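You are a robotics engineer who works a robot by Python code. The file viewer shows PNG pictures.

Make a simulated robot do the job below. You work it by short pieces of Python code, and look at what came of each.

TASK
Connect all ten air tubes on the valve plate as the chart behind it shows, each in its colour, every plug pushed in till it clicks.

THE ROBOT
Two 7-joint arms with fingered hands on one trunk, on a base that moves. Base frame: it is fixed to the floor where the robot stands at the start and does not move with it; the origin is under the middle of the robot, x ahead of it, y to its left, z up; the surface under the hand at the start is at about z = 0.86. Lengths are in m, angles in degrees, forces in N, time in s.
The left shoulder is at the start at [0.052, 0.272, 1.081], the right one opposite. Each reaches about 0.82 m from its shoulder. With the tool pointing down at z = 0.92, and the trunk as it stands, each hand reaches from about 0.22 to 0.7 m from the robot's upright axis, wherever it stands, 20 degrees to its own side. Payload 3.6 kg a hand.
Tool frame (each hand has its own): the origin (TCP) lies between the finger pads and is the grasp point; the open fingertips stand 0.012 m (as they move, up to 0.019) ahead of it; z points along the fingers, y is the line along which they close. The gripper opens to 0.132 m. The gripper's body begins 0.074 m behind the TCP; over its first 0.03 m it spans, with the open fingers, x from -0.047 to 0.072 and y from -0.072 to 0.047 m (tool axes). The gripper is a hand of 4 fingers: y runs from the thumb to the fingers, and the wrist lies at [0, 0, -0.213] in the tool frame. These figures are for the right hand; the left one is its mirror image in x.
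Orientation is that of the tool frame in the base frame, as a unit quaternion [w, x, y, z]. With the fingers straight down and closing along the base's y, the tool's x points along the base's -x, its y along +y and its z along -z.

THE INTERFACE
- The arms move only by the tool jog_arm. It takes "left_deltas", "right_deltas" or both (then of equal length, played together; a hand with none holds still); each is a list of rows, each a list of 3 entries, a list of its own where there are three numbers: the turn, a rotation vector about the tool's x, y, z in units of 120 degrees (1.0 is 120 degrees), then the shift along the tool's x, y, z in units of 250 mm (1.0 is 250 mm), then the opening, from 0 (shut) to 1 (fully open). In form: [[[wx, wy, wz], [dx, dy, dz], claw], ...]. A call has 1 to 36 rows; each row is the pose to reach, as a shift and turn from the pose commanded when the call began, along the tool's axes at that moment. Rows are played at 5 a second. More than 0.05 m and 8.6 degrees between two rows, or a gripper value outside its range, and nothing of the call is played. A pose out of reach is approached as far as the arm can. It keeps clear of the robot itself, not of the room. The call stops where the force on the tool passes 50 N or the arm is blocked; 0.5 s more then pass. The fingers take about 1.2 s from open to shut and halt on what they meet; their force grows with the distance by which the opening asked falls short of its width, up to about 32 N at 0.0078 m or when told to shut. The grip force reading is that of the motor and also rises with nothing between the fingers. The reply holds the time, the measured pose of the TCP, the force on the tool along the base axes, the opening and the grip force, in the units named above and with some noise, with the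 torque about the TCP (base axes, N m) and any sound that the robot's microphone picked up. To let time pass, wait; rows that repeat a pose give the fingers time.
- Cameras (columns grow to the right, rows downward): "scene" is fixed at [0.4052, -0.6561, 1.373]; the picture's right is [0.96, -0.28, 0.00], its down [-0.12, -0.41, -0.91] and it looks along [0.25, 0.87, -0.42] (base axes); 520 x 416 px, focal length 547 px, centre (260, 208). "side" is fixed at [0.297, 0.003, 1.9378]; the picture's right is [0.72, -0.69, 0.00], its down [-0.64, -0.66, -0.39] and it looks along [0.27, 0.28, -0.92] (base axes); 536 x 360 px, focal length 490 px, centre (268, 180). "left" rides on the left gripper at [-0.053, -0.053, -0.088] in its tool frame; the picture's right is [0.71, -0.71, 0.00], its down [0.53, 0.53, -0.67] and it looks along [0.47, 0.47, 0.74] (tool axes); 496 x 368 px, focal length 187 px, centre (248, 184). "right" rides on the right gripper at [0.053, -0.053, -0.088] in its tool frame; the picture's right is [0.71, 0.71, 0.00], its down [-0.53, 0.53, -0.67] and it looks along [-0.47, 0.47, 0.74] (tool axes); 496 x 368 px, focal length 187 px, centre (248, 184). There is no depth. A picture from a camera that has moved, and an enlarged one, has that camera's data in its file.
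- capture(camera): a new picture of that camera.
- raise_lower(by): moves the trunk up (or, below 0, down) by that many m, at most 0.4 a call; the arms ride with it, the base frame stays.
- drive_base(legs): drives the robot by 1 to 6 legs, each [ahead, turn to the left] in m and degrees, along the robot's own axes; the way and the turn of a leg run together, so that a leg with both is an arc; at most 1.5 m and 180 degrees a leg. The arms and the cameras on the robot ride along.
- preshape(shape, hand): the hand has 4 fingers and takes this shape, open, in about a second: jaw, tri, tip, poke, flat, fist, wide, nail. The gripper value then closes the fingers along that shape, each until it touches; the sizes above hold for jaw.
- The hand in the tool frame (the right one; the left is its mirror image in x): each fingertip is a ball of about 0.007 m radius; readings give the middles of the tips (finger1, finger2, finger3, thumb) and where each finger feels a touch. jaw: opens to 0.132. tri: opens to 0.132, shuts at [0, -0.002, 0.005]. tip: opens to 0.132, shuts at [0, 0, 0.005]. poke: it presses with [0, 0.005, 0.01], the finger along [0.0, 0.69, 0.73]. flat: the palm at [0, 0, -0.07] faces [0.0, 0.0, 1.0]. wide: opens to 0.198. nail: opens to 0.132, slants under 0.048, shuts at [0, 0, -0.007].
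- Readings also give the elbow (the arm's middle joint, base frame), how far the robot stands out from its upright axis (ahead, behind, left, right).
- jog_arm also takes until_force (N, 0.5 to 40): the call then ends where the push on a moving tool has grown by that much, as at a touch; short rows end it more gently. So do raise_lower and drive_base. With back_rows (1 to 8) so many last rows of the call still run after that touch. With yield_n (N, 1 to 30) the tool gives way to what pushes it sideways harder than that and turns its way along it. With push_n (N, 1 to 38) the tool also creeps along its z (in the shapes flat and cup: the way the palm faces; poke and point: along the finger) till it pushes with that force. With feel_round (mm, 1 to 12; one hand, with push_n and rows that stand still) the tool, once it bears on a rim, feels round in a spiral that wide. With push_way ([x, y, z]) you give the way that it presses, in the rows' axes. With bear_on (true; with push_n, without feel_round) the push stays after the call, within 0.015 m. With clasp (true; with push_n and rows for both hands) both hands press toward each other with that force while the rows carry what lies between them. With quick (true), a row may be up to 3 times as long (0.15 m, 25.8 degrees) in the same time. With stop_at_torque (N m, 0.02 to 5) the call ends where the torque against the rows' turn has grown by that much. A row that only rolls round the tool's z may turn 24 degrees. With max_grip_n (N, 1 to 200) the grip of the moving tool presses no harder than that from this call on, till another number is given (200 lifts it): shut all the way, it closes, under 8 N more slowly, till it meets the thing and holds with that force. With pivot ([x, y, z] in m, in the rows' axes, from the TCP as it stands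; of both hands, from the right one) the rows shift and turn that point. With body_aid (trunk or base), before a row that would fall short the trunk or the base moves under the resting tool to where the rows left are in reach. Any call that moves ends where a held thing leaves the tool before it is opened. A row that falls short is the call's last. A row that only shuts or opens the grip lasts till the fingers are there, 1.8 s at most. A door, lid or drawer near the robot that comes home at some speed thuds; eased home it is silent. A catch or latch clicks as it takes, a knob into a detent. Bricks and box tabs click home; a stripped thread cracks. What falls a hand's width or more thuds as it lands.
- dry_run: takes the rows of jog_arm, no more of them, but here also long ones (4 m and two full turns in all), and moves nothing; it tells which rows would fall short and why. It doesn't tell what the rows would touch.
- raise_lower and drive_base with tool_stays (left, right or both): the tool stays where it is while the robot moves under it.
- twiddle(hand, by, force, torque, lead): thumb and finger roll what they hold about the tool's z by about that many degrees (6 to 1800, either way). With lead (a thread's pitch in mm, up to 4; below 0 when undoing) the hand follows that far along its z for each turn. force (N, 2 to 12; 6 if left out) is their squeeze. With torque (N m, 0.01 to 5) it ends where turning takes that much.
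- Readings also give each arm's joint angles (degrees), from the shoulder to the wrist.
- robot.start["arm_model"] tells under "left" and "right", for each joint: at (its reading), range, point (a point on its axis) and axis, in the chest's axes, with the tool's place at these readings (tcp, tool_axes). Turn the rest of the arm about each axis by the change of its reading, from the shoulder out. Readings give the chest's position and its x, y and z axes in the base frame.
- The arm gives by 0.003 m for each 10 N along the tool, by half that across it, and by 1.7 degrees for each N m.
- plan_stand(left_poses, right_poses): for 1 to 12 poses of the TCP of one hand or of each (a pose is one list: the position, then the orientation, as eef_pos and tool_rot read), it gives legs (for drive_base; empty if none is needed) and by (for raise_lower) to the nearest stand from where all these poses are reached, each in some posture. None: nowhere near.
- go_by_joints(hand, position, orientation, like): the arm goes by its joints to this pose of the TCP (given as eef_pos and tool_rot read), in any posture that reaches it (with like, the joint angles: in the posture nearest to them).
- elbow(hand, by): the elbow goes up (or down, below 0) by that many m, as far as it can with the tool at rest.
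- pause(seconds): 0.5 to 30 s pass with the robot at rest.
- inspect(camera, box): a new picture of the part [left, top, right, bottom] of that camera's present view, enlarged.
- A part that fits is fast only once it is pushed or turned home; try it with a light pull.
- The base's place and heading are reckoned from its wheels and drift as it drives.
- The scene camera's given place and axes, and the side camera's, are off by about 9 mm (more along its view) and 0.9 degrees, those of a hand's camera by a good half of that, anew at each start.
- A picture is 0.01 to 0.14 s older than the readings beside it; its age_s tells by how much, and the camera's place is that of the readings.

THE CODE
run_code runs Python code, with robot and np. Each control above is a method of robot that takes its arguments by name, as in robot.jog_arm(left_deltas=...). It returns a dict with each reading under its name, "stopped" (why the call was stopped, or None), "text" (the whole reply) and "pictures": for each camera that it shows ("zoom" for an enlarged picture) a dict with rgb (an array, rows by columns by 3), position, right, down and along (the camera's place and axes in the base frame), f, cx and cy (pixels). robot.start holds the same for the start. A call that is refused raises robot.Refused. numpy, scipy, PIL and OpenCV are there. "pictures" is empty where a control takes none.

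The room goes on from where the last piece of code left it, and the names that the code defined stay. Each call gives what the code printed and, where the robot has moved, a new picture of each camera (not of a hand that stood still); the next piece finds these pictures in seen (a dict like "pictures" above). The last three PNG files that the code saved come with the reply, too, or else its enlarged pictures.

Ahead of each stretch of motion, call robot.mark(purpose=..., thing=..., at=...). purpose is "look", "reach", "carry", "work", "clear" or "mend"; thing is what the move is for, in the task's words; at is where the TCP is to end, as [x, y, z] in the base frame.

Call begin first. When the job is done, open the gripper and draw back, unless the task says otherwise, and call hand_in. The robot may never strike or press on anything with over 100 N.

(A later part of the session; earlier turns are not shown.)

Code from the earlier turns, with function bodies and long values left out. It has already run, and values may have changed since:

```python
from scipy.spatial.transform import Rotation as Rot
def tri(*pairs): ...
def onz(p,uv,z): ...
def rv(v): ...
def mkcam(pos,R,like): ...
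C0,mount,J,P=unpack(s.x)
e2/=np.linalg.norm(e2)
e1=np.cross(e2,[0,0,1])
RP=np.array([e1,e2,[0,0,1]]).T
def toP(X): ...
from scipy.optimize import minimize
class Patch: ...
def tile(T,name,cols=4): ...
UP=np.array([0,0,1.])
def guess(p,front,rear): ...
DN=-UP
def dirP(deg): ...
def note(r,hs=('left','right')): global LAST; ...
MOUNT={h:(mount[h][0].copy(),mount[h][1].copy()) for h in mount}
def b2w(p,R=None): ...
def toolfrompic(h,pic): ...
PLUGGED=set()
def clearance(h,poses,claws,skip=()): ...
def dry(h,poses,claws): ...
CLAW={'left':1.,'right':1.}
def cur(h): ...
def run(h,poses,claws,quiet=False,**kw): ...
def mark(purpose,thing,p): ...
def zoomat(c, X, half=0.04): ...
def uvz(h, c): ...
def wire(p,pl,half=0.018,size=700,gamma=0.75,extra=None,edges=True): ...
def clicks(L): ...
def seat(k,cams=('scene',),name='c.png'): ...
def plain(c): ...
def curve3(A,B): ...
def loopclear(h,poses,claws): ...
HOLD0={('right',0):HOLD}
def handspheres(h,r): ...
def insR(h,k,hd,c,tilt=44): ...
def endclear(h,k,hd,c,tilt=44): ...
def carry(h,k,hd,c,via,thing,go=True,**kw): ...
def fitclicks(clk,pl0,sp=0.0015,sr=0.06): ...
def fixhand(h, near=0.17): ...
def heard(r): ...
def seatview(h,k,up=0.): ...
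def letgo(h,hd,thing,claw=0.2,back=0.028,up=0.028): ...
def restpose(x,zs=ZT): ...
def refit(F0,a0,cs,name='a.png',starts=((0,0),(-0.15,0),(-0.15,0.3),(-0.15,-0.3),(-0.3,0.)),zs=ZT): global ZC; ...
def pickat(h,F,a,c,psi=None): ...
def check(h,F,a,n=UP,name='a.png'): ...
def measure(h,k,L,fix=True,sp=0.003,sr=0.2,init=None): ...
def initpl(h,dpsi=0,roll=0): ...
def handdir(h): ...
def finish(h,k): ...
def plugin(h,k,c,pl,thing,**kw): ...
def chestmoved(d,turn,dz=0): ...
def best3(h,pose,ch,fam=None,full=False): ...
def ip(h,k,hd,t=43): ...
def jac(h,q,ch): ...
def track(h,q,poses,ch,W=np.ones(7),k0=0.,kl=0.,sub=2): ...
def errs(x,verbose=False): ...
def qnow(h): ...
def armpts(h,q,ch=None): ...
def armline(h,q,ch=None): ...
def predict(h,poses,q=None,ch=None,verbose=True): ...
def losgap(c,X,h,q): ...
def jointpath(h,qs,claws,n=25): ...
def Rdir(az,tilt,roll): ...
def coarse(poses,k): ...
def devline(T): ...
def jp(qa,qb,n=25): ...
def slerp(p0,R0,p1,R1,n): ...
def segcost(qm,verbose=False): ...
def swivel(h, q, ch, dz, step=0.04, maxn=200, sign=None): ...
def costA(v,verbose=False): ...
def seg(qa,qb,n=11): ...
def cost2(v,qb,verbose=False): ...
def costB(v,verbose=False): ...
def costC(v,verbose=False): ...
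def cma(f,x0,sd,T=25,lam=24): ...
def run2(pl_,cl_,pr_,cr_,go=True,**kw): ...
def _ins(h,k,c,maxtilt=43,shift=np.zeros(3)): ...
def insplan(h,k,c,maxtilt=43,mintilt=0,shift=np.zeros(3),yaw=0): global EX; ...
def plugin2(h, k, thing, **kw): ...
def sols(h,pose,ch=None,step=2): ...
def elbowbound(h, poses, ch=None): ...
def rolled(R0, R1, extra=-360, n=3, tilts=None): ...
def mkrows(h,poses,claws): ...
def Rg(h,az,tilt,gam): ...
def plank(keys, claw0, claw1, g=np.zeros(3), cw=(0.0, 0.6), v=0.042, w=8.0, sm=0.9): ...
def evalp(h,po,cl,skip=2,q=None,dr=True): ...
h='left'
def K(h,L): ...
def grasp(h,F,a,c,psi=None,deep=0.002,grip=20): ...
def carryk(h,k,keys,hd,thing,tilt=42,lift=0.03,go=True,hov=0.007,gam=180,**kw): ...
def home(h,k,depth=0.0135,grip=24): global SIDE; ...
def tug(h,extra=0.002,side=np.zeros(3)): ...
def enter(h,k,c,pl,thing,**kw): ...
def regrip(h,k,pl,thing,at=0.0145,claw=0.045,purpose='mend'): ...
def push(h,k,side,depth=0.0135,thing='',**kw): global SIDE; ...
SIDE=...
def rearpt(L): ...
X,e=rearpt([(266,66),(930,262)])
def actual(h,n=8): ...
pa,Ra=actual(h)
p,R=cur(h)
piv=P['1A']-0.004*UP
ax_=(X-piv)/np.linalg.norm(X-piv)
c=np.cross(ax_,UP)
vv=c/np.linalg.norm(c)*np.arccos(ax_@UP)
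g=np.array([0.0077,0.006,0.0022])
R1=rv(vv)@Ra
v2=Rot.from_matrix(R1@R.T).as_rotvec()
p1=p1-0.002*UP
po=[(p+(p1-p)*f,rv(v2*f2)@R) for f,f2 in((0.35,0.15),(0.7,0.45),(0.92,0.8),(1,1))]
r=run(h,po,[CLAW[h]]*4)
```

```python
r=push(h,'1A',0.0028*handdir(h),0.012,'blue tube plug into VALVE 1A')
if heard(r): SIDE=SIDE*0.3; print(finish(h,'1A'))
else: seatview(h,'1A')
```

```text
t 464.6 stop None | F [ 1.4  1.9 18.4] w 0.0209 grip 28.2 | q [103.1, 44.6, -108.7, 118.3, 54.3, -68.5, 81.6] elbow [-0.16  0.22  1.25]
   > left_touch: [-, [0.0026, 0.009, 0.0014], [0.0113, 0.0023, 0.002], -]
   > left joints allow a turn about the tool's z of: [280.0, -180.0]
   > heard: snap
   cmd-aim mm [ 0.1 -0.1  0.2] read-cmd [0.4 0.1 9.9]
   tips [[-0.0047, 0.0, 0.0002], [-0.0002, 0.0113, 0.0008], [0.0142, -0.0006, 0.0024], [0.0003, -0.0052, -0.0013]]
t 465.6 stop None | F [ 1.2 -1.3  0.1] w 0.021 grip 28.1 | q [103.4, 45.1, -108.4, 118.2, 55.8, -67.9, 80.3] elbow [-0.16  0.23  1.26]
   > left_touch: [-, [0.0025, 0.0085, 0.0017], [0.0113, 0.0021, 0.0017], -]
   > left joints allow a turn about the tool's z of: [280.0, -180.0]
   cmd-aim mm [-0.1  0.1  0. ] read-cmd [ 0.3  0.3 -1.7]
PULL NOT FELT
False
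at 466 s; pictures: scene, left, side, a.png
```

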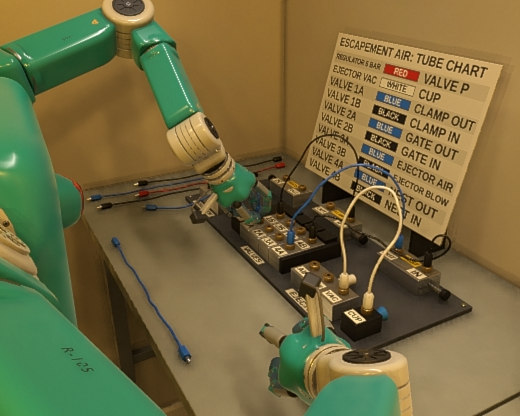

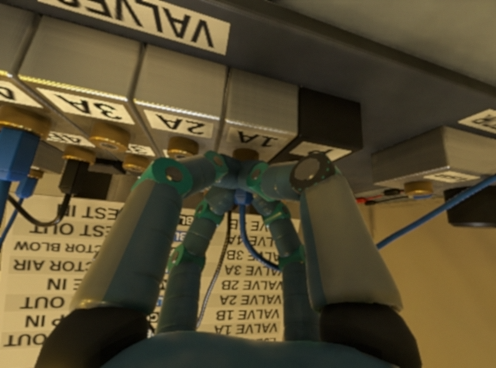

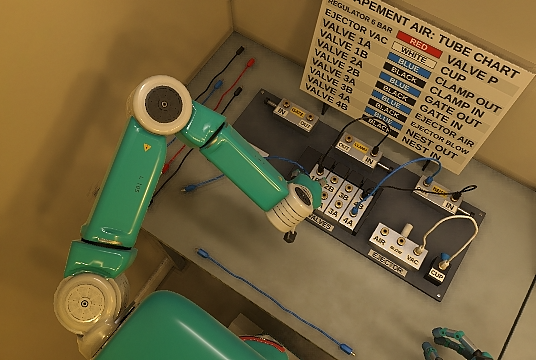

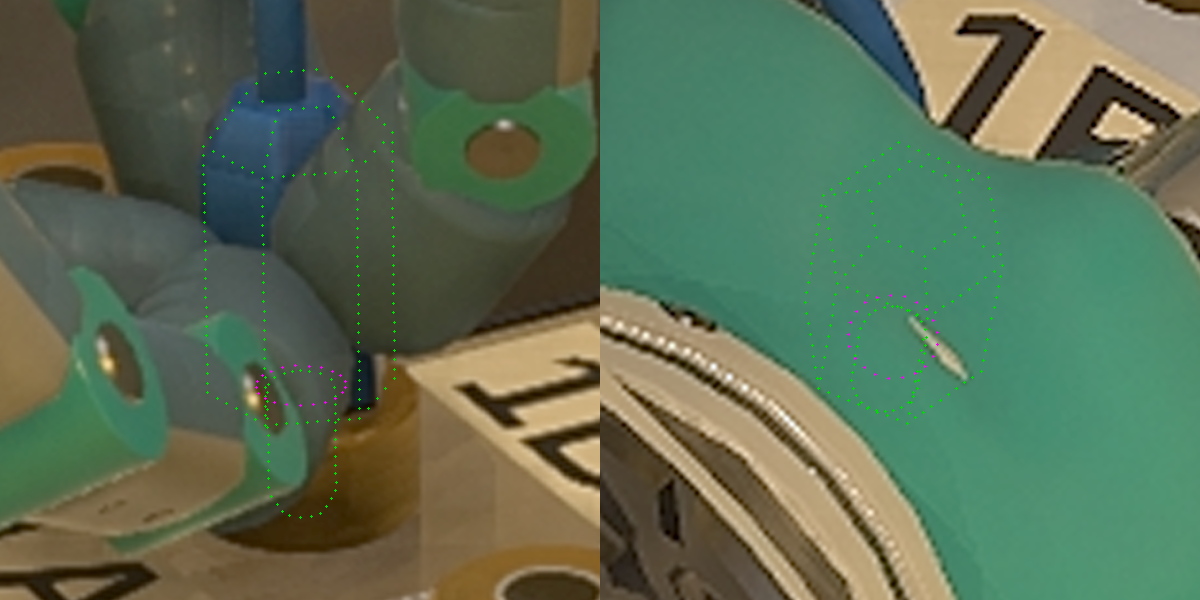

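```python
r=tug(h,extra=0.0025)
if r[h+'_wrist_force'][2]<-1.5:
    PLUGGED.add('1A'); r=letgo(h,handdir(h),'blue tube plug in VALVE 1A',claw=0.235); seat('1A',('scene','left'))
F0,yw=guess(plain('side'),(184,191),(194,187)); a0=np.array([np.cos(yw),np.sin(yw),0])
F,a,n=refit(F0,a0,('scene','side'))
for ps in(45,50,55): pp=pickat(h,F,a,0,ps); print(ps,clearance(h,[pp],[0.235]),'|',loopclear(h,[pp],[0.235]),elbowbound(h,[pp]).round(2)); 
sols(h,pickat(h,F,a,0,50),step=1)
```

```text
t 466.7 stop None | F [-0.1 -1.1 -3.6] w 0.0205 grip 28.0 | q [103.5, 45.3, -108.2, 118.2, 56.3, -67.9, 79.9] elbow [-0.16  0.23  1.25]
   > left_touch: [-, [0.0029, 0.0087, 0.0012], [0.0126, 0.0016, 0.0024], -]
   > left joints allow a turn about the tool's z of: [280.0, -150.0]
   cmd-aim mm [ 0.1  0.1 -0.1] read-cmd [-0.7  0.8 -2.5]
t 468.3 stop None | F [ 0.1 -0.2 -0.1] w 0.0302 grip 0.0 | q [107.0, 47.0, -105.7, 124.6, 59.5, -72.0, 82.3] elbow [-0.17  0.23  1.28]
   > left joints allow a turn about the tool's z of: [280.0, -130.0]
   cmd-aim mm [-0.1 -0.1  0. ] read-cmd [ 0.4 -1.1  0.5]
front [-0.1512  0.2468  0.8662] yaw 143.3 pitch 0.0 roll 0.0 score 0.369
45 tip -0 table@0, dip 1 table@0, mid 7 table@0, pip 13 table@0 | loops clear [[0.35 0.9 ]]
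50 tip -0 table@0, dip 3 table@0, mid 9 table@0, pip 16 table@0 | loops clear [[0.36 0.9 ]]
55 tip -0 table@0, dip 4 table@0, mid 12 table@0, pip 19 table@0 | loops clear [[0.38 0.9 ]]
     [110, 51, -144, 100, 124, -73, -41] [-0.18  0.26  1.28] 2
     [106, 56, -136, 101, 119, -78, -38] [-0.19  0.28  1.26] 10
     [101, 59, -128, 101, 114, -83, -35] [-0.19  0.3   1.25] 18
     [96, 62, -120, 101, 110, -88, -33] [-0.2   0.32  1.23] 27
     [90, 64, -112, 101, 107, -93, -31] [-0.2   0.33  1.21] 22
     [85, 65, -104, 101, 104, -97, -30] [-0.21  0.34  1.19] 17
     [79, 66, -96, 101, 101, -101, -29] [-0.22  0.35  1.18] 13
     [73, 66, -88, 102, 98, -106, -29] [-0.22  0.36  1.16] 9
     [68, 66, -80, 101, 95, -110, -28] [-0.23  0.36  1.14] 5
     [62, 65, -72, 101, 92, -114, -28] [-0.23  0.37  1.12] 0
     [101, -23, 128, 101, -124, -73, -127] [-0.21 -0.05  1.14] 0
     [106, -19, 136, 101, -129, -69, -123] [-0.2  -0.05  1.16] 3
     [110, -15, 144, 100, -136, -64, -118] [-0.19 -0.04  1.19] 2
at 468 s; pictures: scene, left, side, c.png, a.png
```

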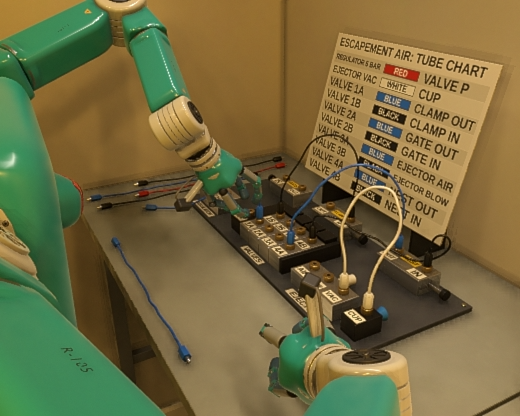

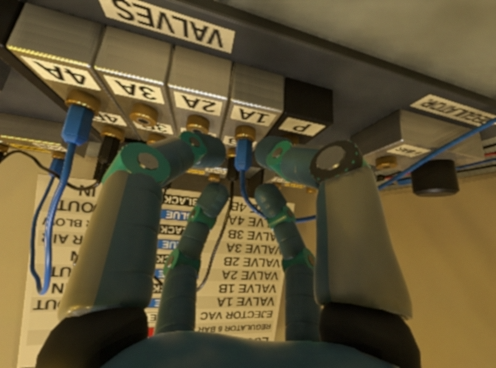

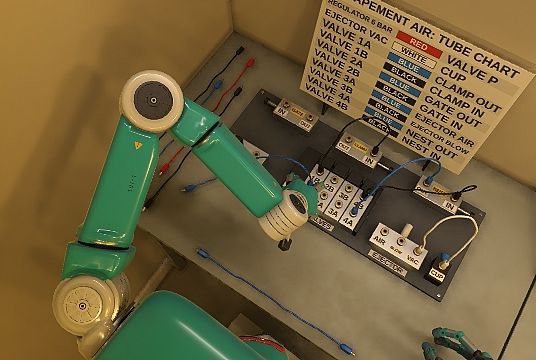

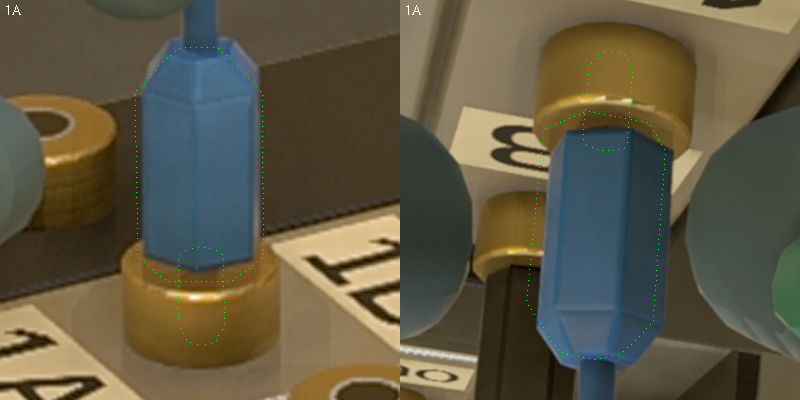

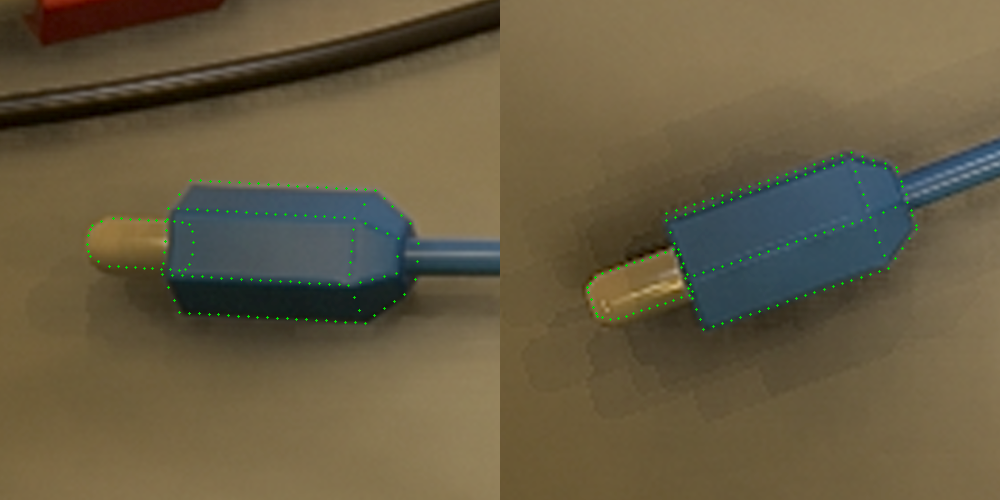

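```python
def seatfit(k,cams=('scene','side'),name=None):
    Z=[zoomat(c,P[k]+0.008*UP,0.024 if c in('left','right') else 0.005) for c in cams]; pats=[Patch(p,P[k]+0.01*UP) for p in Z]
    def pose(x):
        a_=DN+(x[1]*e1+x[2]*e2)/25; a_=a_/np.linalg.norm(a_); n_=dirP(x[3]*8); n_=n_-a_*(n_@a_); n_/=np.linalg.norm(n_)
        return P[k]+x[0]/1000*UP-(0.005)*(a_-DN)+(x[4]*e1+x[5]*e2)/1000,a_,n_,0.
    best=None
    for ro in(0,20,40):
        x=np.array([0.3,0,0,ro/8,0,0])
        for sg in(0.8,0.4,0.25):
            r=minimize(lambda x:-sum(p.score(*pose(x),sg,0.8) for p in pats)+0.02*(x[4]**2+x[5]**2),x,method='Nelder-Mead',options=dict(initial_simplex=np.vstack([x,x+np.eye(6)*sg]),xatol=0.02,fatol=2e-5)); x=r.x
        if best is None or r.fun<best[0]: best=(r.fun,x)
    x=best[1]; print(k,'height mm %.2f lean deg'%x[0],(-np.degrees(x[1:3]/25)).round(1),'off',x[4:].round(2),'score %.2f'%(-best[0]/len(Z)))
    T=[wire(p,pose(x)[:3],0.02,400,0.65) for p in Z]
    if name: tile(T,name,len(T))
    return T
T=[]
for k,cs in[('1A',('scene','side','left')),('4A',('scene','side','left')),('NOUT',('scene','side')),('NIN',('scene','side'))]: T+=seatfit(k,cs)
tile(T,'a.png',5)
```

```text
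1A height mm 1.12 lean deg [ 0.3 -0.1] off [0.53 0.83] score 0.37
4A height mm -0.14 lean deg [ 2.7 -0.4] off [0.24 0.09] score 0.44
NOUT height mm -1.02 lean deg [-0.8 -0.8] off [-0.39  0.03] score 0.40
NIN height mm -0.26 lean deg [-0.7 -1.1] off [ 0.51 -0.03] score 0.44
at 468 s; pictures: a.png
```

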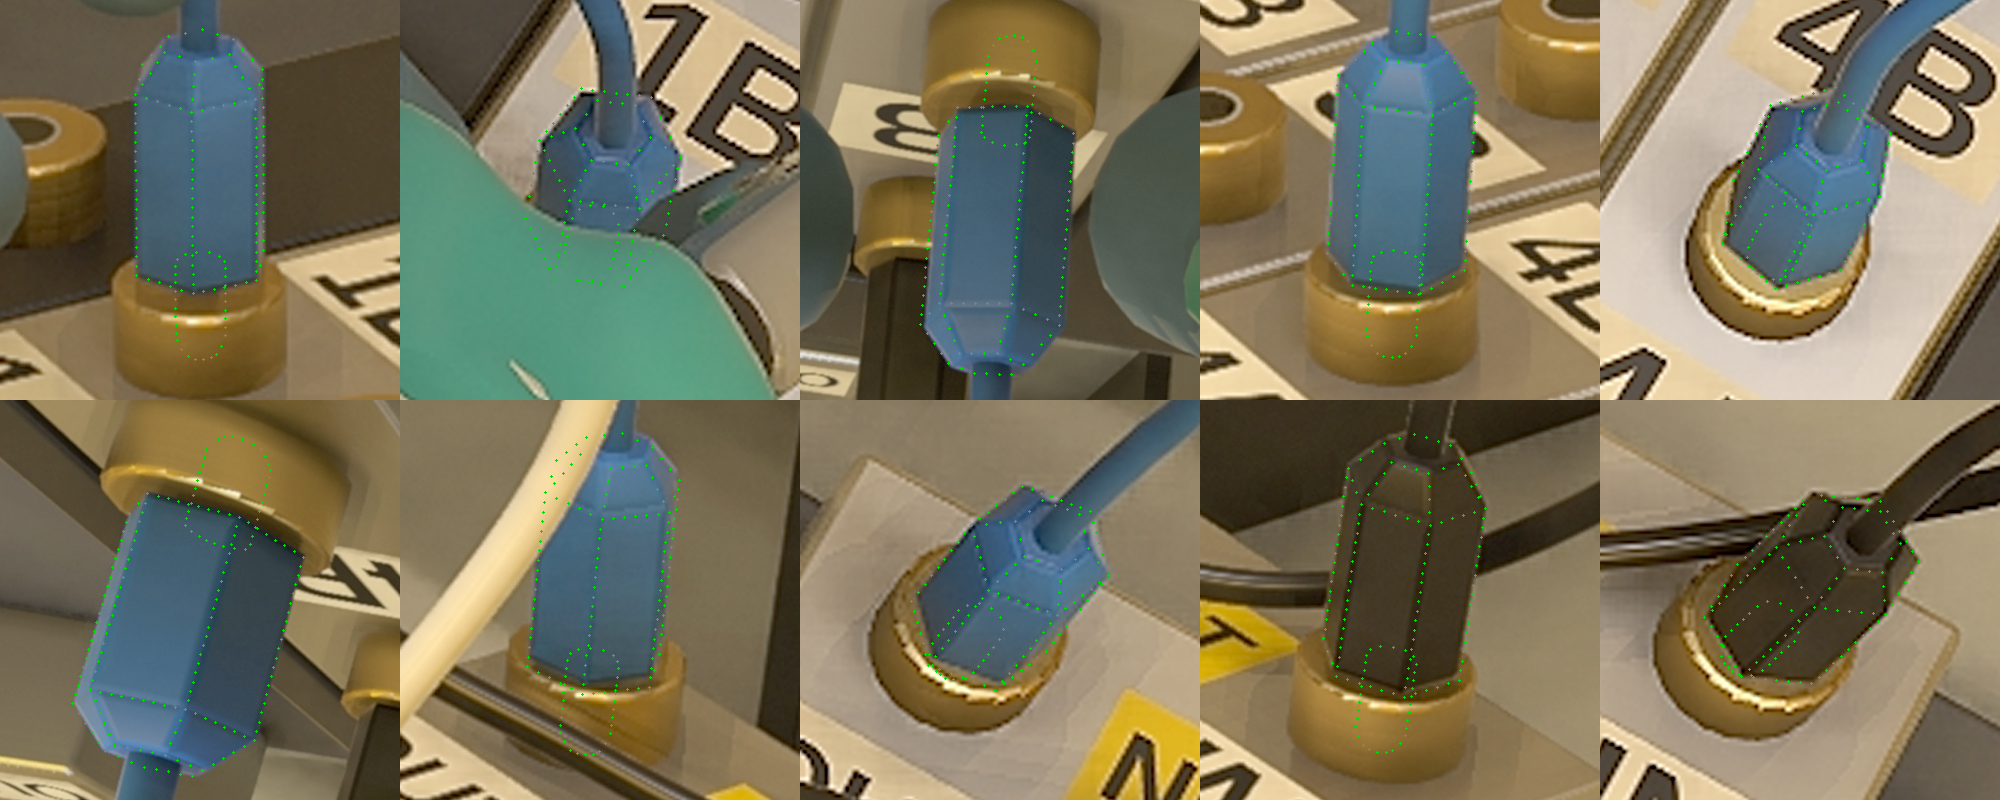

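```python
p,R=cur(h); u_,v_,z_=uvz(h,0); g=-0.0118*u_+0.0048*z_; pe=P['1A']+0.0165*UP+0.0003*e1+0.0006*e2-R@g; print(((pe-p)@RP*1000).round(1)); hd=handdir(h)
po=[(p+(pe-p)*f+e*UP,R) for f,e in((0.2,0.0),(0.55,0.001),(0.87,0.001),(1,0))]+[(pe,R)]*2; cl=[0.235]*3+[0.21,0.11,0.06]
print(clearance(h,po,cl,skip=('1A',)))
mark('mend','blue tube plug in VALVE 1A, press home again',pe); r=run(h,po,cl,max_grip_n=24); print(r['left_fingertips'])
if r['left_gripper_force']>10 and np.linalg.norm(r['left_wrist_force'])<6:
    r=push(h,'1A',0.0015*hd,0.0105,'blue tube plug in VALVE 1A, press home again')
seatview(h,'1A')
```

```text
[ 25.4   4.5 -29.2]
tip 2 block@3, dip 7 block@3, mid 18 block@3
t 471.0 stop None | F [ 0.8 -0.9  0.4] w 0.0178 grip 23.5 | q [103.8, 45.3, -108.5, 118.8, 56.0, -68.0, 80.6] elbow [-0.16  0.23  1.25]
   > left_mean force: [1.48, 0.0, 0.32]
   > left_touch: [-, [0.0033, 0.0115, 0.0034], [0.0121, 0.0027, 0.0023], -]
   > right_mean force: [0.06, 0.1, -0.01]
   > left joints allow a turn about the tool's z of: [280.0, -150.0]
   cmd-aim mm [ 0.1  0.1 -0.1] read-cmd [ 1.1 -0.1 -1.3]
[[-0.0042, 0.0001, -0.0003], [-0.0002, 0.0111, 0.002], [0.0149, 0.0, 0.0025], [-0.0005, -0.0064, 0.001]]
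t 472.8 stop None | F [ 1.4 -0.5 16.4] w 0.0181 grip 24.0 | q [103.2, 44.7, -108.5, 118.8, 54.6, -68.8, 81.7] elbow [-0.16  0.22  1.25]
   > left_touch: [-, [0.0034, 0.0101, 0.0026], [0.0116, 0.0021, 0.0029], -]
   > left joints allow a turn about the tool's z of: [280.0, -180.0]
   cmd-aim mm [-0.  -0.3  0.2] read-cmd [ 1.3 -0.9  7.8]
   tips [[-0.0042, 0.0002, -0.0012], [-0.0002, 0.0111, 0.002], [0.0149, 0.0, 0.0025], [-0.0005, -0.0064, 0.001]]
at 473 s; pictures: scene, left, side, a.png
```

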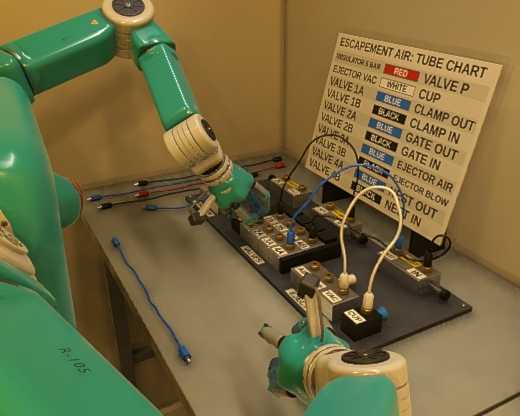

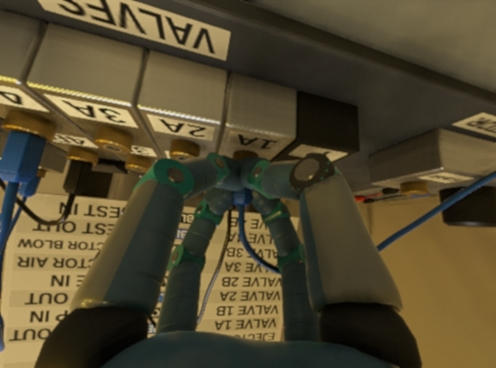

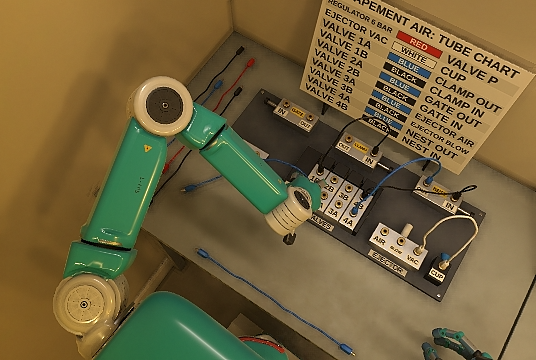

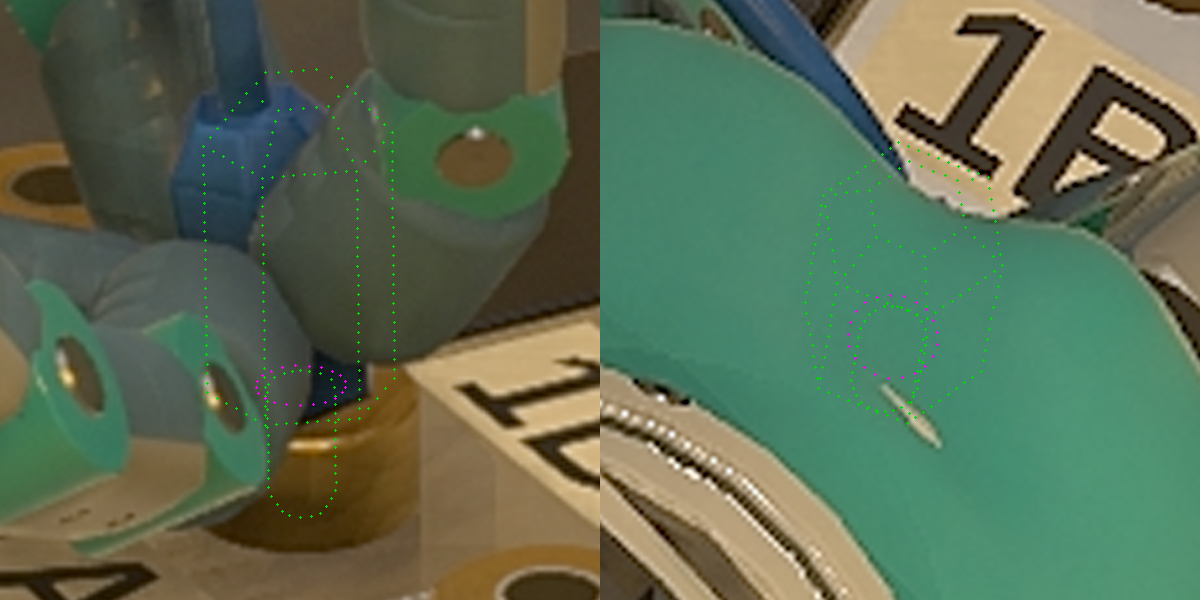

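```python
z=zoomat('left',P['1A']+0.015*UP,0.024); pa,Ra=actual(h); zc=mkcam(pa+Ra@MOUNT[h][0],Ra@MOUNT[h][1],z)
cl_=clicks([('rearc',(245,103))]); X=onz(cl_[0][0],cl_[0][2],P['1A'][2]+0.0243); print('rear if 24.3 high',((X-P['1A'])@RP*1000).round(1))
tile([wire(zc,(P['1A'],DN,dirP(190)),0.022,600,0.6,[X])],'a.png',1)
```

```text
rear if 24.3 high [-4.7 -0.8 24.3]
at 473 s; pictures: a.png
```

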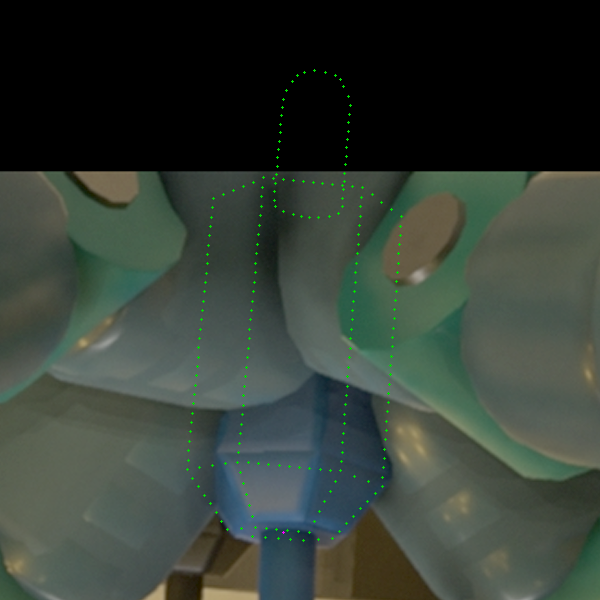

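```python
piv=P['1A']-0.004*UP; ax_=(X-piv)/np.linalg.norm(X-piv); c=np.cross(ax_,UP); vv=c/np.linalg.norm(c)*np.arccos(ax_@UP)*0.9
p,R=cur(h); R1=rv(vv)@Ra; p1=piv+rv(vv)@(pa-piv)-0.007*UP+0.0008*hd; v2=Rot.from_matrix(R1@R.T).as_rotvec(); print(((p1-p)@RP*1000).round(1),np.degrees(np.linalg.norm(v2)))
po=[(p+(p1-p)*f,rv(v2*f)@R) for f in(0.2,0.5,0.8,1)]
print(clearance(h,[(p1+0.007*UP,R1)],[0],skip=('1A',)),loopclear(h,po,[0]*4),dry(h,po,[CLAW[h]]*4))
mark('mend','blue tube plug in VALVE 1A, stand upright',p1); r=run(h,po,[CLAW[h]]*4); seatview(h,'1A')
def letgo2(h,thing,claw=0.22,back=0.028,up=0.03):
    p,R=cur(h); hd=handdir(h); d=max(0,LAST[h+'_wrist_force'][2]-2.0)*0.00055; p1=p+d*UP; c0=CLAW[h]
    po=([(p+0.6*d*UP,R)] if d>0.002 else [])+[(p1,R),(p1,R),(p1+0.004*UP+0.001*hd,R),(p1+0.4*up*UP+0.3*back*hd,R),(p1+0.8*up*UP+0.75*back*hd,R),(p1+up*UP+back*hd,R)]
    cl=([c0] if d>0.002 else [])+[c0 if d>0.002 else 0.12,0.2]+[claw]*4
    mark('clear',thing,po[-1][0]); return run(h,po,cl)
```

```text
[ 3.4 -0.2  1.9] 7.583935244681826
tip 5 1A@0, dip 13 block@0 loops clear every row is in reach
t 473.9 stop None | F [-1.2 -0.  12.9] w 0.0181 grip 24.8 | q [103.5, 46.4, -106.7, 114.5, 65.5, -64.1, 72.2] elbow [-0.16  0.23  1.25]
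   > left_touch: [-, [0.0029, 0.0101, 0.0022], [0.0119, 0.0017, 0.0027], -]
   > left joints allow a turn about the tool's z of: [260.0, -140.0]
   cmd-aim mm [-0.1  0.1 -0.1] read-cmd [-0.3  0.1  7.2]
at 474 s; pictures: scene, left, side, a.png
```

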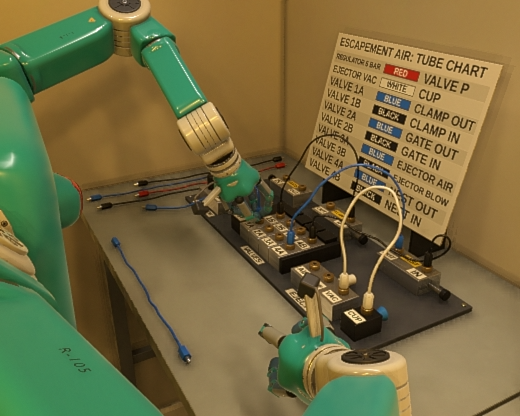

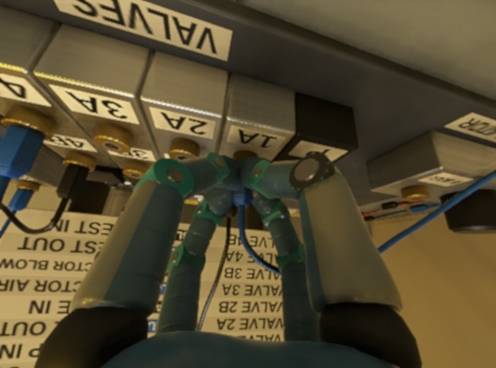

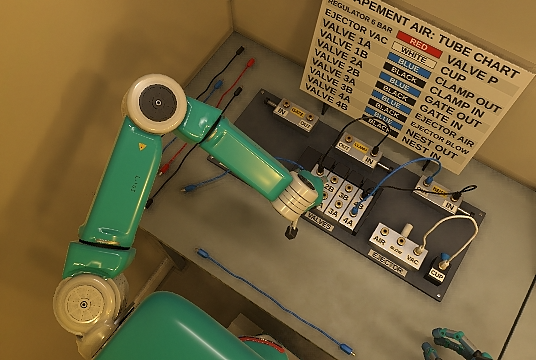

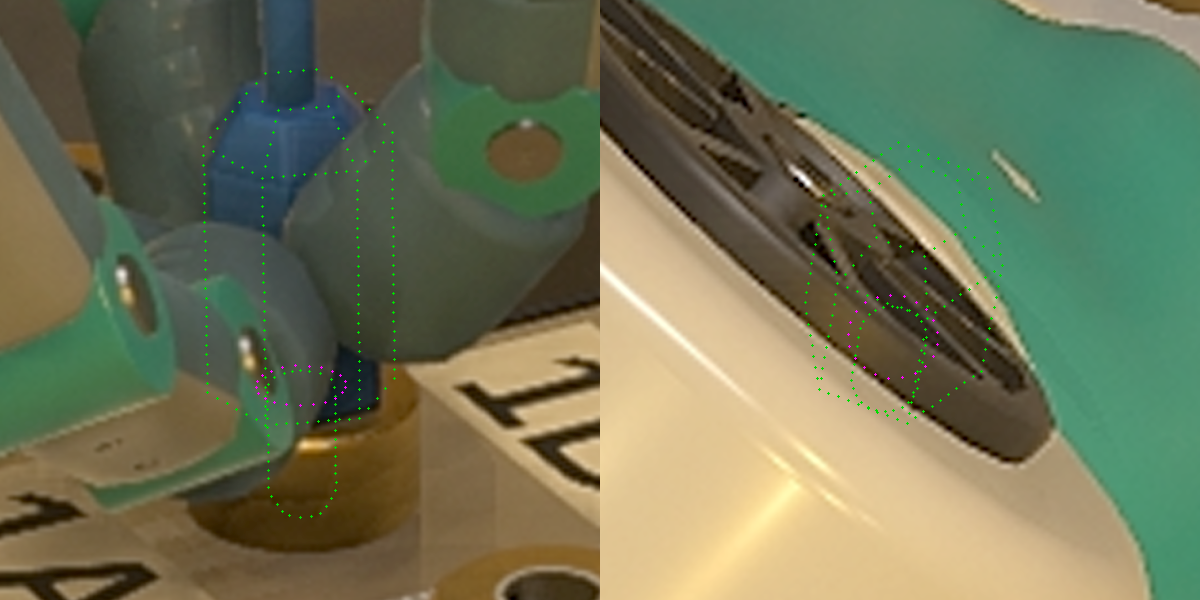

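```python
r=letgo2(h,'blue tube plug in VALVE 1A'); seatfit('1A',('scene','side','left'),'c.png')
F,a,n=refit(F,a,('scene','side'))
def reachk(h,F,a,keys,psi,thing,go=True,claw=0.235,hov=0.014,over=0.045,**kw):
    pp=pickat(h,F,a,0,psi)
    po,cl=plank([cur(h)]+K(h,keys)+[(pp[0]+over*UP,pp[1]),(pp[0]+hov*UP,pp[1])],CLAW[h],claw,**kw); Q,ok=evalp(h,po,cl,0)
    if not(go and ok): return po,Q
    mark('reach',thing,pp[0]); return run(h,po,cl)
def Rinfo(h,R):
    z=R[:,2]; az=np.degrees(np.arctan2(z@e2,z@e1)); t=np.degrees(np.arccos(z@DN)); M=Rg(h,az,t,0).T@R; return np.round([az,t,np.degrees(np.arctan2(M[1,0],M[0,0]))%360])
print(Rinfo(h,cur(h)[1]),toP(cur(h)[0]).round(3))
for keys in ([(-0.07,0.03,1.0,90,18,260),(-0.125,0.16,0.99,140,38,355)],[(-0.06,0.04,1.02,110,25,290),(-0.12,0.17,1.0,143,42,360)]):
    po,Q=reachk(h,F,a,keys,47,'',go=False); print(np.degrees(Q[::3]).round())
```

```text
t 476.1 stop None | F [-0.1 -0.5  0.4] w 0.03 grip 0.1 | q [108.1, 48.8, -105.3, 120.8, 69.8, -66.7, 74.1] elbow [-0.17  0.24  1.28]
   > left joints allow a turn about the tool's z of: [260.0, -130.0]
   cmd-aim mm [-0.1  0.   0.2] read-cmd [ 1.4 -0.4  0.2]
1A height mm -0.27 lean deg [ 0.6 -0.2] off [-0.13 -0.08] score 0.32
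front [-0.1513  0.2469  0.8662] yaw 143.5 pitch -0.0 roll 0.0 score 0.367
[  7.  27. 171.] [-0.038 -0.006  0.95 ]
17 rows, step [0.039 7.286] tip 14 table@16, dip 16 table@16 | loops clear
   model: end q [96, 62, -119, 100, 112, -92, -33] elbow [-0.19  0.32  1.23] maxY 0.319 minZ 1.230 margin 15 minq2 48 err 0.0 other arm 0.39 forearm-loop 0.151 1B
   elbow bound Y 0.360@15 | every row is in reach
[[ 109.   49. -105.  119.   75.  -67.   70.]
 [ 111.   48. -102.  109.  100.  -79.   47.]
 [ 109.   52. -101.  104.  112.  -89.   23.]
 [ 106.   56. -102.  103.  117.  -95.   -1.]
 [ 103.   60. -108.  102.  118. -100.  -22.]
 [  97.   63. -118.  101.  112.  -94.  -33.]]
18 rows, step [0.04  7.253] tip 14 table@17, dip 16 table@17 | loops clear
   model: end q [97, 61, -121, 100, 113, -91, -34] elbow [-0.19  0.31  1.23] maxY 0.314 minZ 1.235 margin 12 minq2 45 err 0.0 other arm 0.39 forearm-loop 0.147 1B
   elbow bound Y 0.360@16 | every row is in reach
[[ 109.   49. -105.  119.   74.  -67.   69.]
 [ 111.   48. -102.  107.  100.  -78.   42.]
 [ 111.   45. -101.   95.  113.  -95.   21.]
 [ 108.   51. -103.   96.  119.  -99.   -0.]
 [ 106.   56. -108.   97.  121. -103.  -22.]
 [ 102.   62. -119.  101.  115.  -95.  -33.]]
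at 476 s; pictures: scene, left, side, c.png, a.png
```

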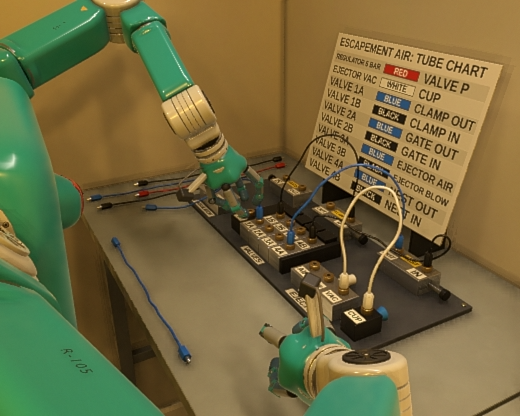

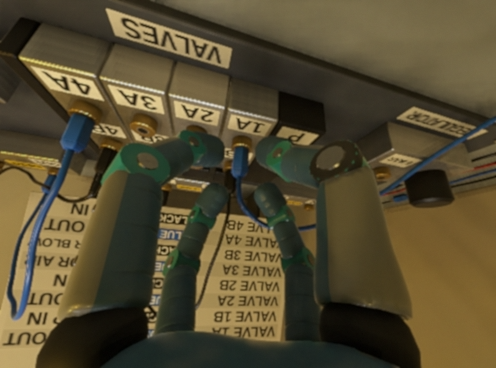

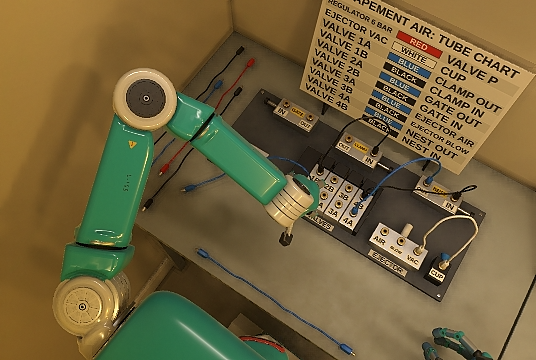

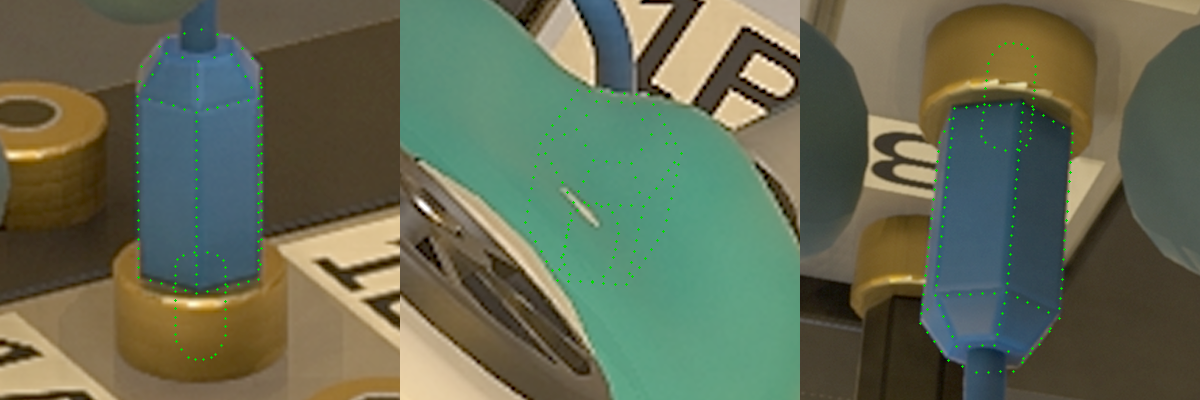

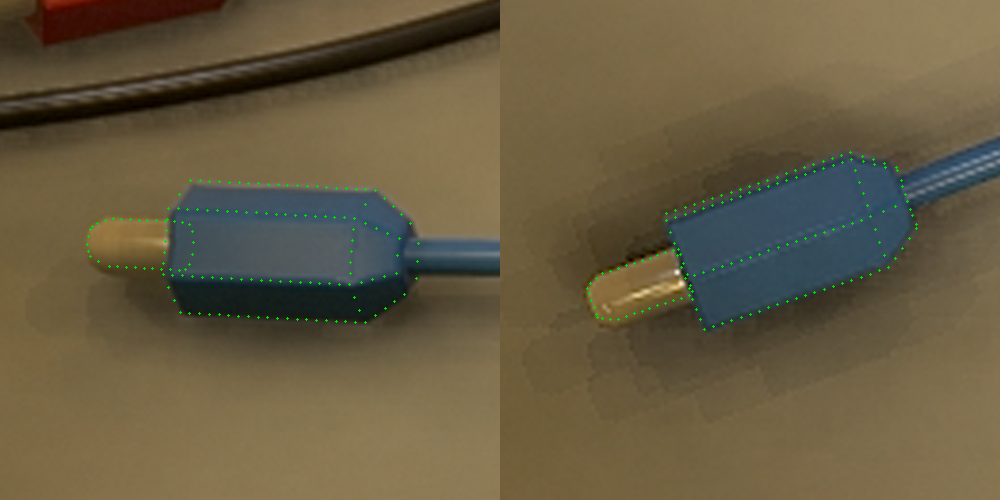

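```python
r=reachk(h,F,a,[(-0.06,0.04,1.02,110,25,290),(-0.12,0.17,1.0,143,42,360)],47,'blue tube 1A to CLAMP OUT, free plug')
F2,a2=check(h,F,a,n)
```

```text
18 rows, step [0.04  7.253] tip 14 table@17, dip 16 table@17 | loops clear
   model: end q [97, 61, -121, 100, 113, -91, -34] elbow [-0.19  0.31  1.23] maxY 0.314 minZ 1.235 margin 12 minq2 45 err 0.0 other arm 0.39 forearm-loop 0.147 1B
   elbow bound Y 0.360@16 | every row is in reach
t 480.0 stop None | F [ 0.9  0.6 -0.5] w 0.0308 grip 0.2 | q [91.9, 63.5, -112.3, 100.4, 109.0, -96.2, -31.8] elbow [-0.2   0.33  1.22]
   > left joints allow a turn about the tool's z of: [140.0, -210.0]
   cmd-aim mm [-0.   0.2  0.1] read-cmd [ 1.3 -0.1 -0.8]
   moved mm [-0.2 -0.6  0. ] deg 1.7 score 0.354
at 480 s; pictures: scene, left, side, a.png
```

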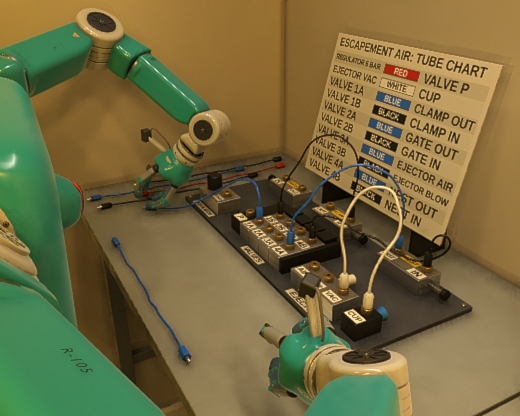

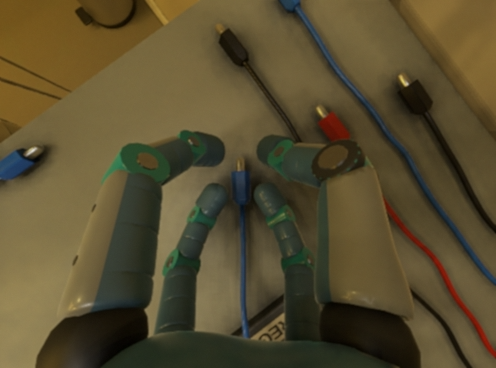

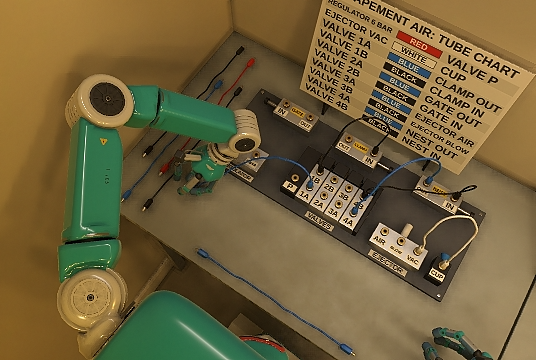

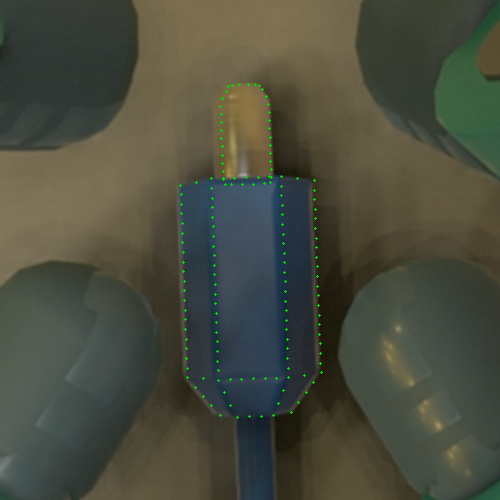

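```python
def grasp2(h,F,a,psi,deep=0.0045,claw=0.045,grip=28):
    p,R=pickat(h,F,a,0,psi)
    po=[(p+0.009*UP,R),(p+0.003*UP,R),(p-0.001*UP,R),(p-0.002*UP,R)]; cl=[0.235]*4
    for f,c_ in((0.2,0.185),(0.5,0.14),(0.8,0.095),(1,claw),(1,claw)): po.append((p-(0.002+deep*f)*UP,R)); cl.append(c_)
    r=run(h,po,cl,max_grip_n=grip); print('   tips',r[h+'_fingertips'])
    T=[]
    for c in('scene','side',h): z=zoomat(c,F-0.007*a,0.03); T.append(wire(z,(F,a,UP),0.026,500))
    tile(T,'a.png',3); return r
r=grasp2(h,F2,a2,47)
```

```text
t 487.1 stop None | F [-0.2  0.8  7.3] w 0.0239 grip 27.9 | q [89.5, 62.1, -112.1, 98.1, 108.7, -94.6, -31.2] elbow [-0.2   0.33  1.21]
   > left_touch: [-, [0.0031, 0.0121, 0.0063], [0.01, 0.003, 0.0063], -]
   > left joints allow a turn about the tool's z of: [140.0, -210.0]
   cmd-aim mm [ 0.2 -0.2  0.1] read-cmd [1.6 0.3 2.6]
   tips [[0.0018, -0.0003, -0.0059], [0.0001, 0.015, 0.0024], [0.0125, -0.0006, 0.0018], [0.0002, -0.008, -0.001]]
at 489 s; pictures: scene, left, side, a.png
```

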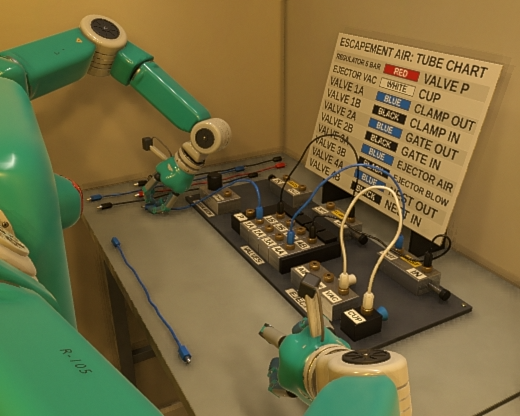

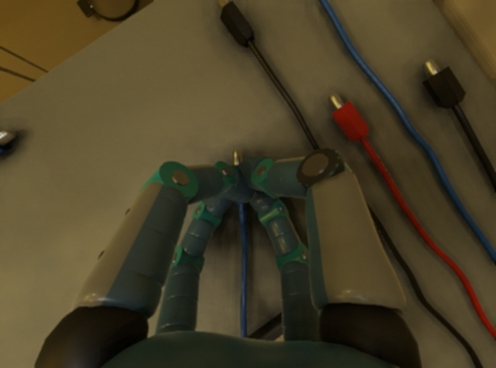

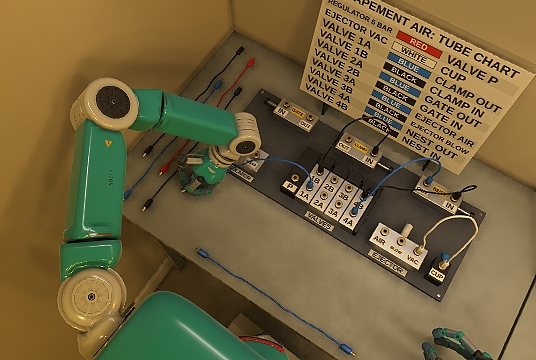

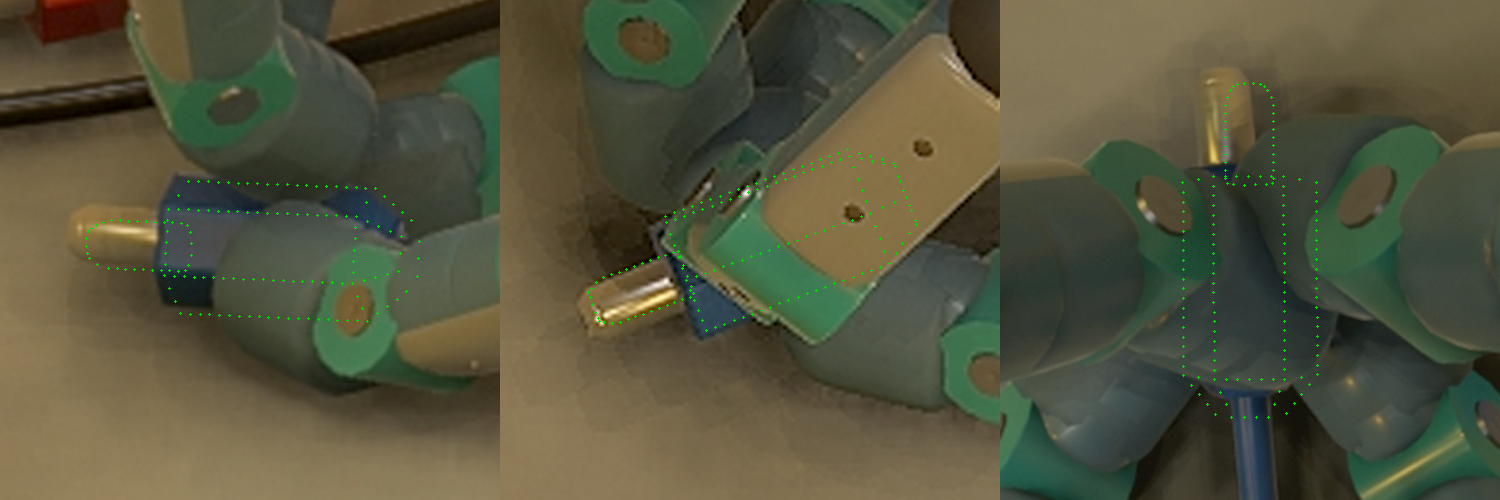

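```python
HOLD=HOLD0[('left',0)]
for hd in(105,115,125,135): endclear(h,'COUT',dirP(hd),0,42)
print(Rinfo(h,cur(h)[1]))
keys=[(-0.075,0.18,0.985,140,25,0),(0.0,0.125,1.0,135,3,0),(0.09,0.06,0.99,-52,27,180)]
po,Q=carryk(h,'COUT',keys,120,'',go=False); print(np.degrees(Q[::3]).round())
```

```text
COUT seated: tip 1 COUT@0, dip 6 block@0, cam 13 block@0, mid 14 block@0, pip 15 block@0 | loops clear | (48, array([  72,   39,  -64,   50,  116,  -59, -104]), array([-0.16,  0.24,  1.1 ]))
COUT seated: tip 1 COUT@0, dip 5 block@0, pip 8 block@0, mid 11 block@0, cam 17 block@0 | loops clear | (59, array([ 66,  41, -54,  62,  98, -56, -85]), array([-0.17,  0.26,  1.08]))
COUT seated: tip 1 COUT@0, dip 5 block@0, pip 7 block@0, mid 10 block@0 | loops clear | (68, array([ 69,  46, -64,  71,  93, -46, -65]), array([-0.17,  0.28,  1.1 ]))
COUT seated: tip 1 COUT@0, dip 5 block@0, pip 7 block@0, mid 8 block@0, cam 18 block@0 | 1B loop 19 palm@0 | (65, array([ 68,  47, -64,  78,  78, -45, -43]), array([-0.18,  0.28,  1.1 ]))
[145.  43.   0.]
19 rows, step [0.033 6.463] tip 18 COUT@16 | 1B loop 4 pip@15
   model: end q [75, 47, -72, 68, 108, -45, -76] elbow [-0.16  0.27  1.13] maxY 0.326 minZ 1.131 margin 16 minq2 47 err 0.0 other arm 0.49 forearm-loop 0.101 1B
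   elbow bound Y 0.360@0 | every row is in reach
[[  91.   63. -112.   99.  110.  -96.  -31.]
 [  98.   64. -104.   97.  112.  -99.  -33.]
 [ 101.   62.  -96.   93.  111.  -95.  -37.]
 [  98.   63.  -88.   90.  107.  -83.  -42.]
 [  91.   63.  -81.   88.  103.  -66.  -49.]
 [  82.   55.  -76.   78.  105.  -51.  -63.]
 [  75.   47.  -72.   68.  108.  -45.  -76.]]
at 491 s; pictures: scene, side
```

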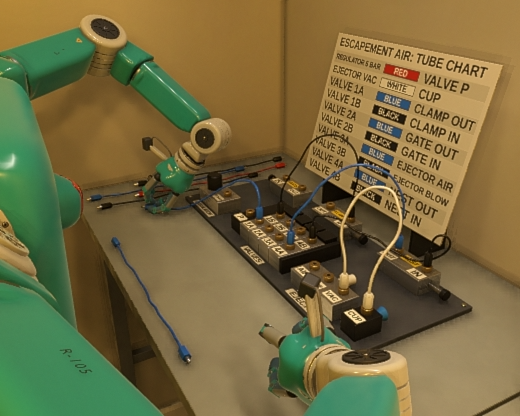

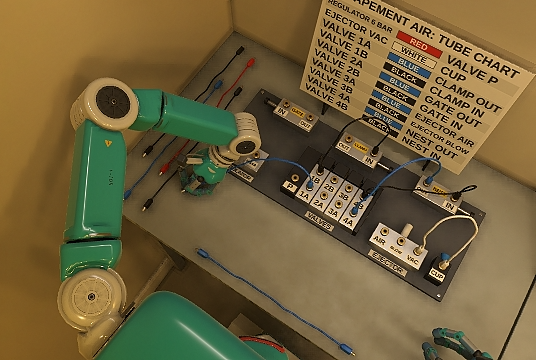

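```python
keys=[(-0.08,0.17,0.975,140,27,0),(0.005,0.12,0.995,135,3,0),(0.115,0.065,0.98,-55,30,180)]
r=carryk(h,'COUT',keys,120,'blue tube 1A to CLAMP OUT')
```

```text
19 rows, step [0.034 6.474] tip 18 COUT@16 | 1B loop 15 prox@16
   model: end q [75, 47, -72, 68, 107, -45, -76] elbow [-0.16  0.27  1.13] maxY 0.326 minZ 1.131 margin 16 minq2 47 err 0.0 other arm 0.49 forearm-loop 0.101 1B
   elbow bound Y 0.360@0 | every row is in reach
t 496.9 stop None | F [-0.4  0.1  0. ] w 0.0237 grip 27.4 | q [79.3, 48.0, -78.7, 68.1, 113.3, -42.3, -76.9] elbow [-0.16  0.27  1.15]
   > left_touch: [-, [0.0023, 0.0116, 0.0056], [0.0099, 0.0034, 0.0057], -]
   > left joints allow a turn about the tool's z of: [90.0, -270.0]
   cmd-aim mm [0.1 0.1 0.1] read-cmd [ 0.6 -0.9  0.5]
   tips [[0.0028, 0.0002, -0.0066], [0.0001, 0.015, 0.0024], [0.0125, -0.0006, 0.0018], [0.0002, -0.008, -0.001]]
at 498 s; pictures: scene, left, side, a.png
```

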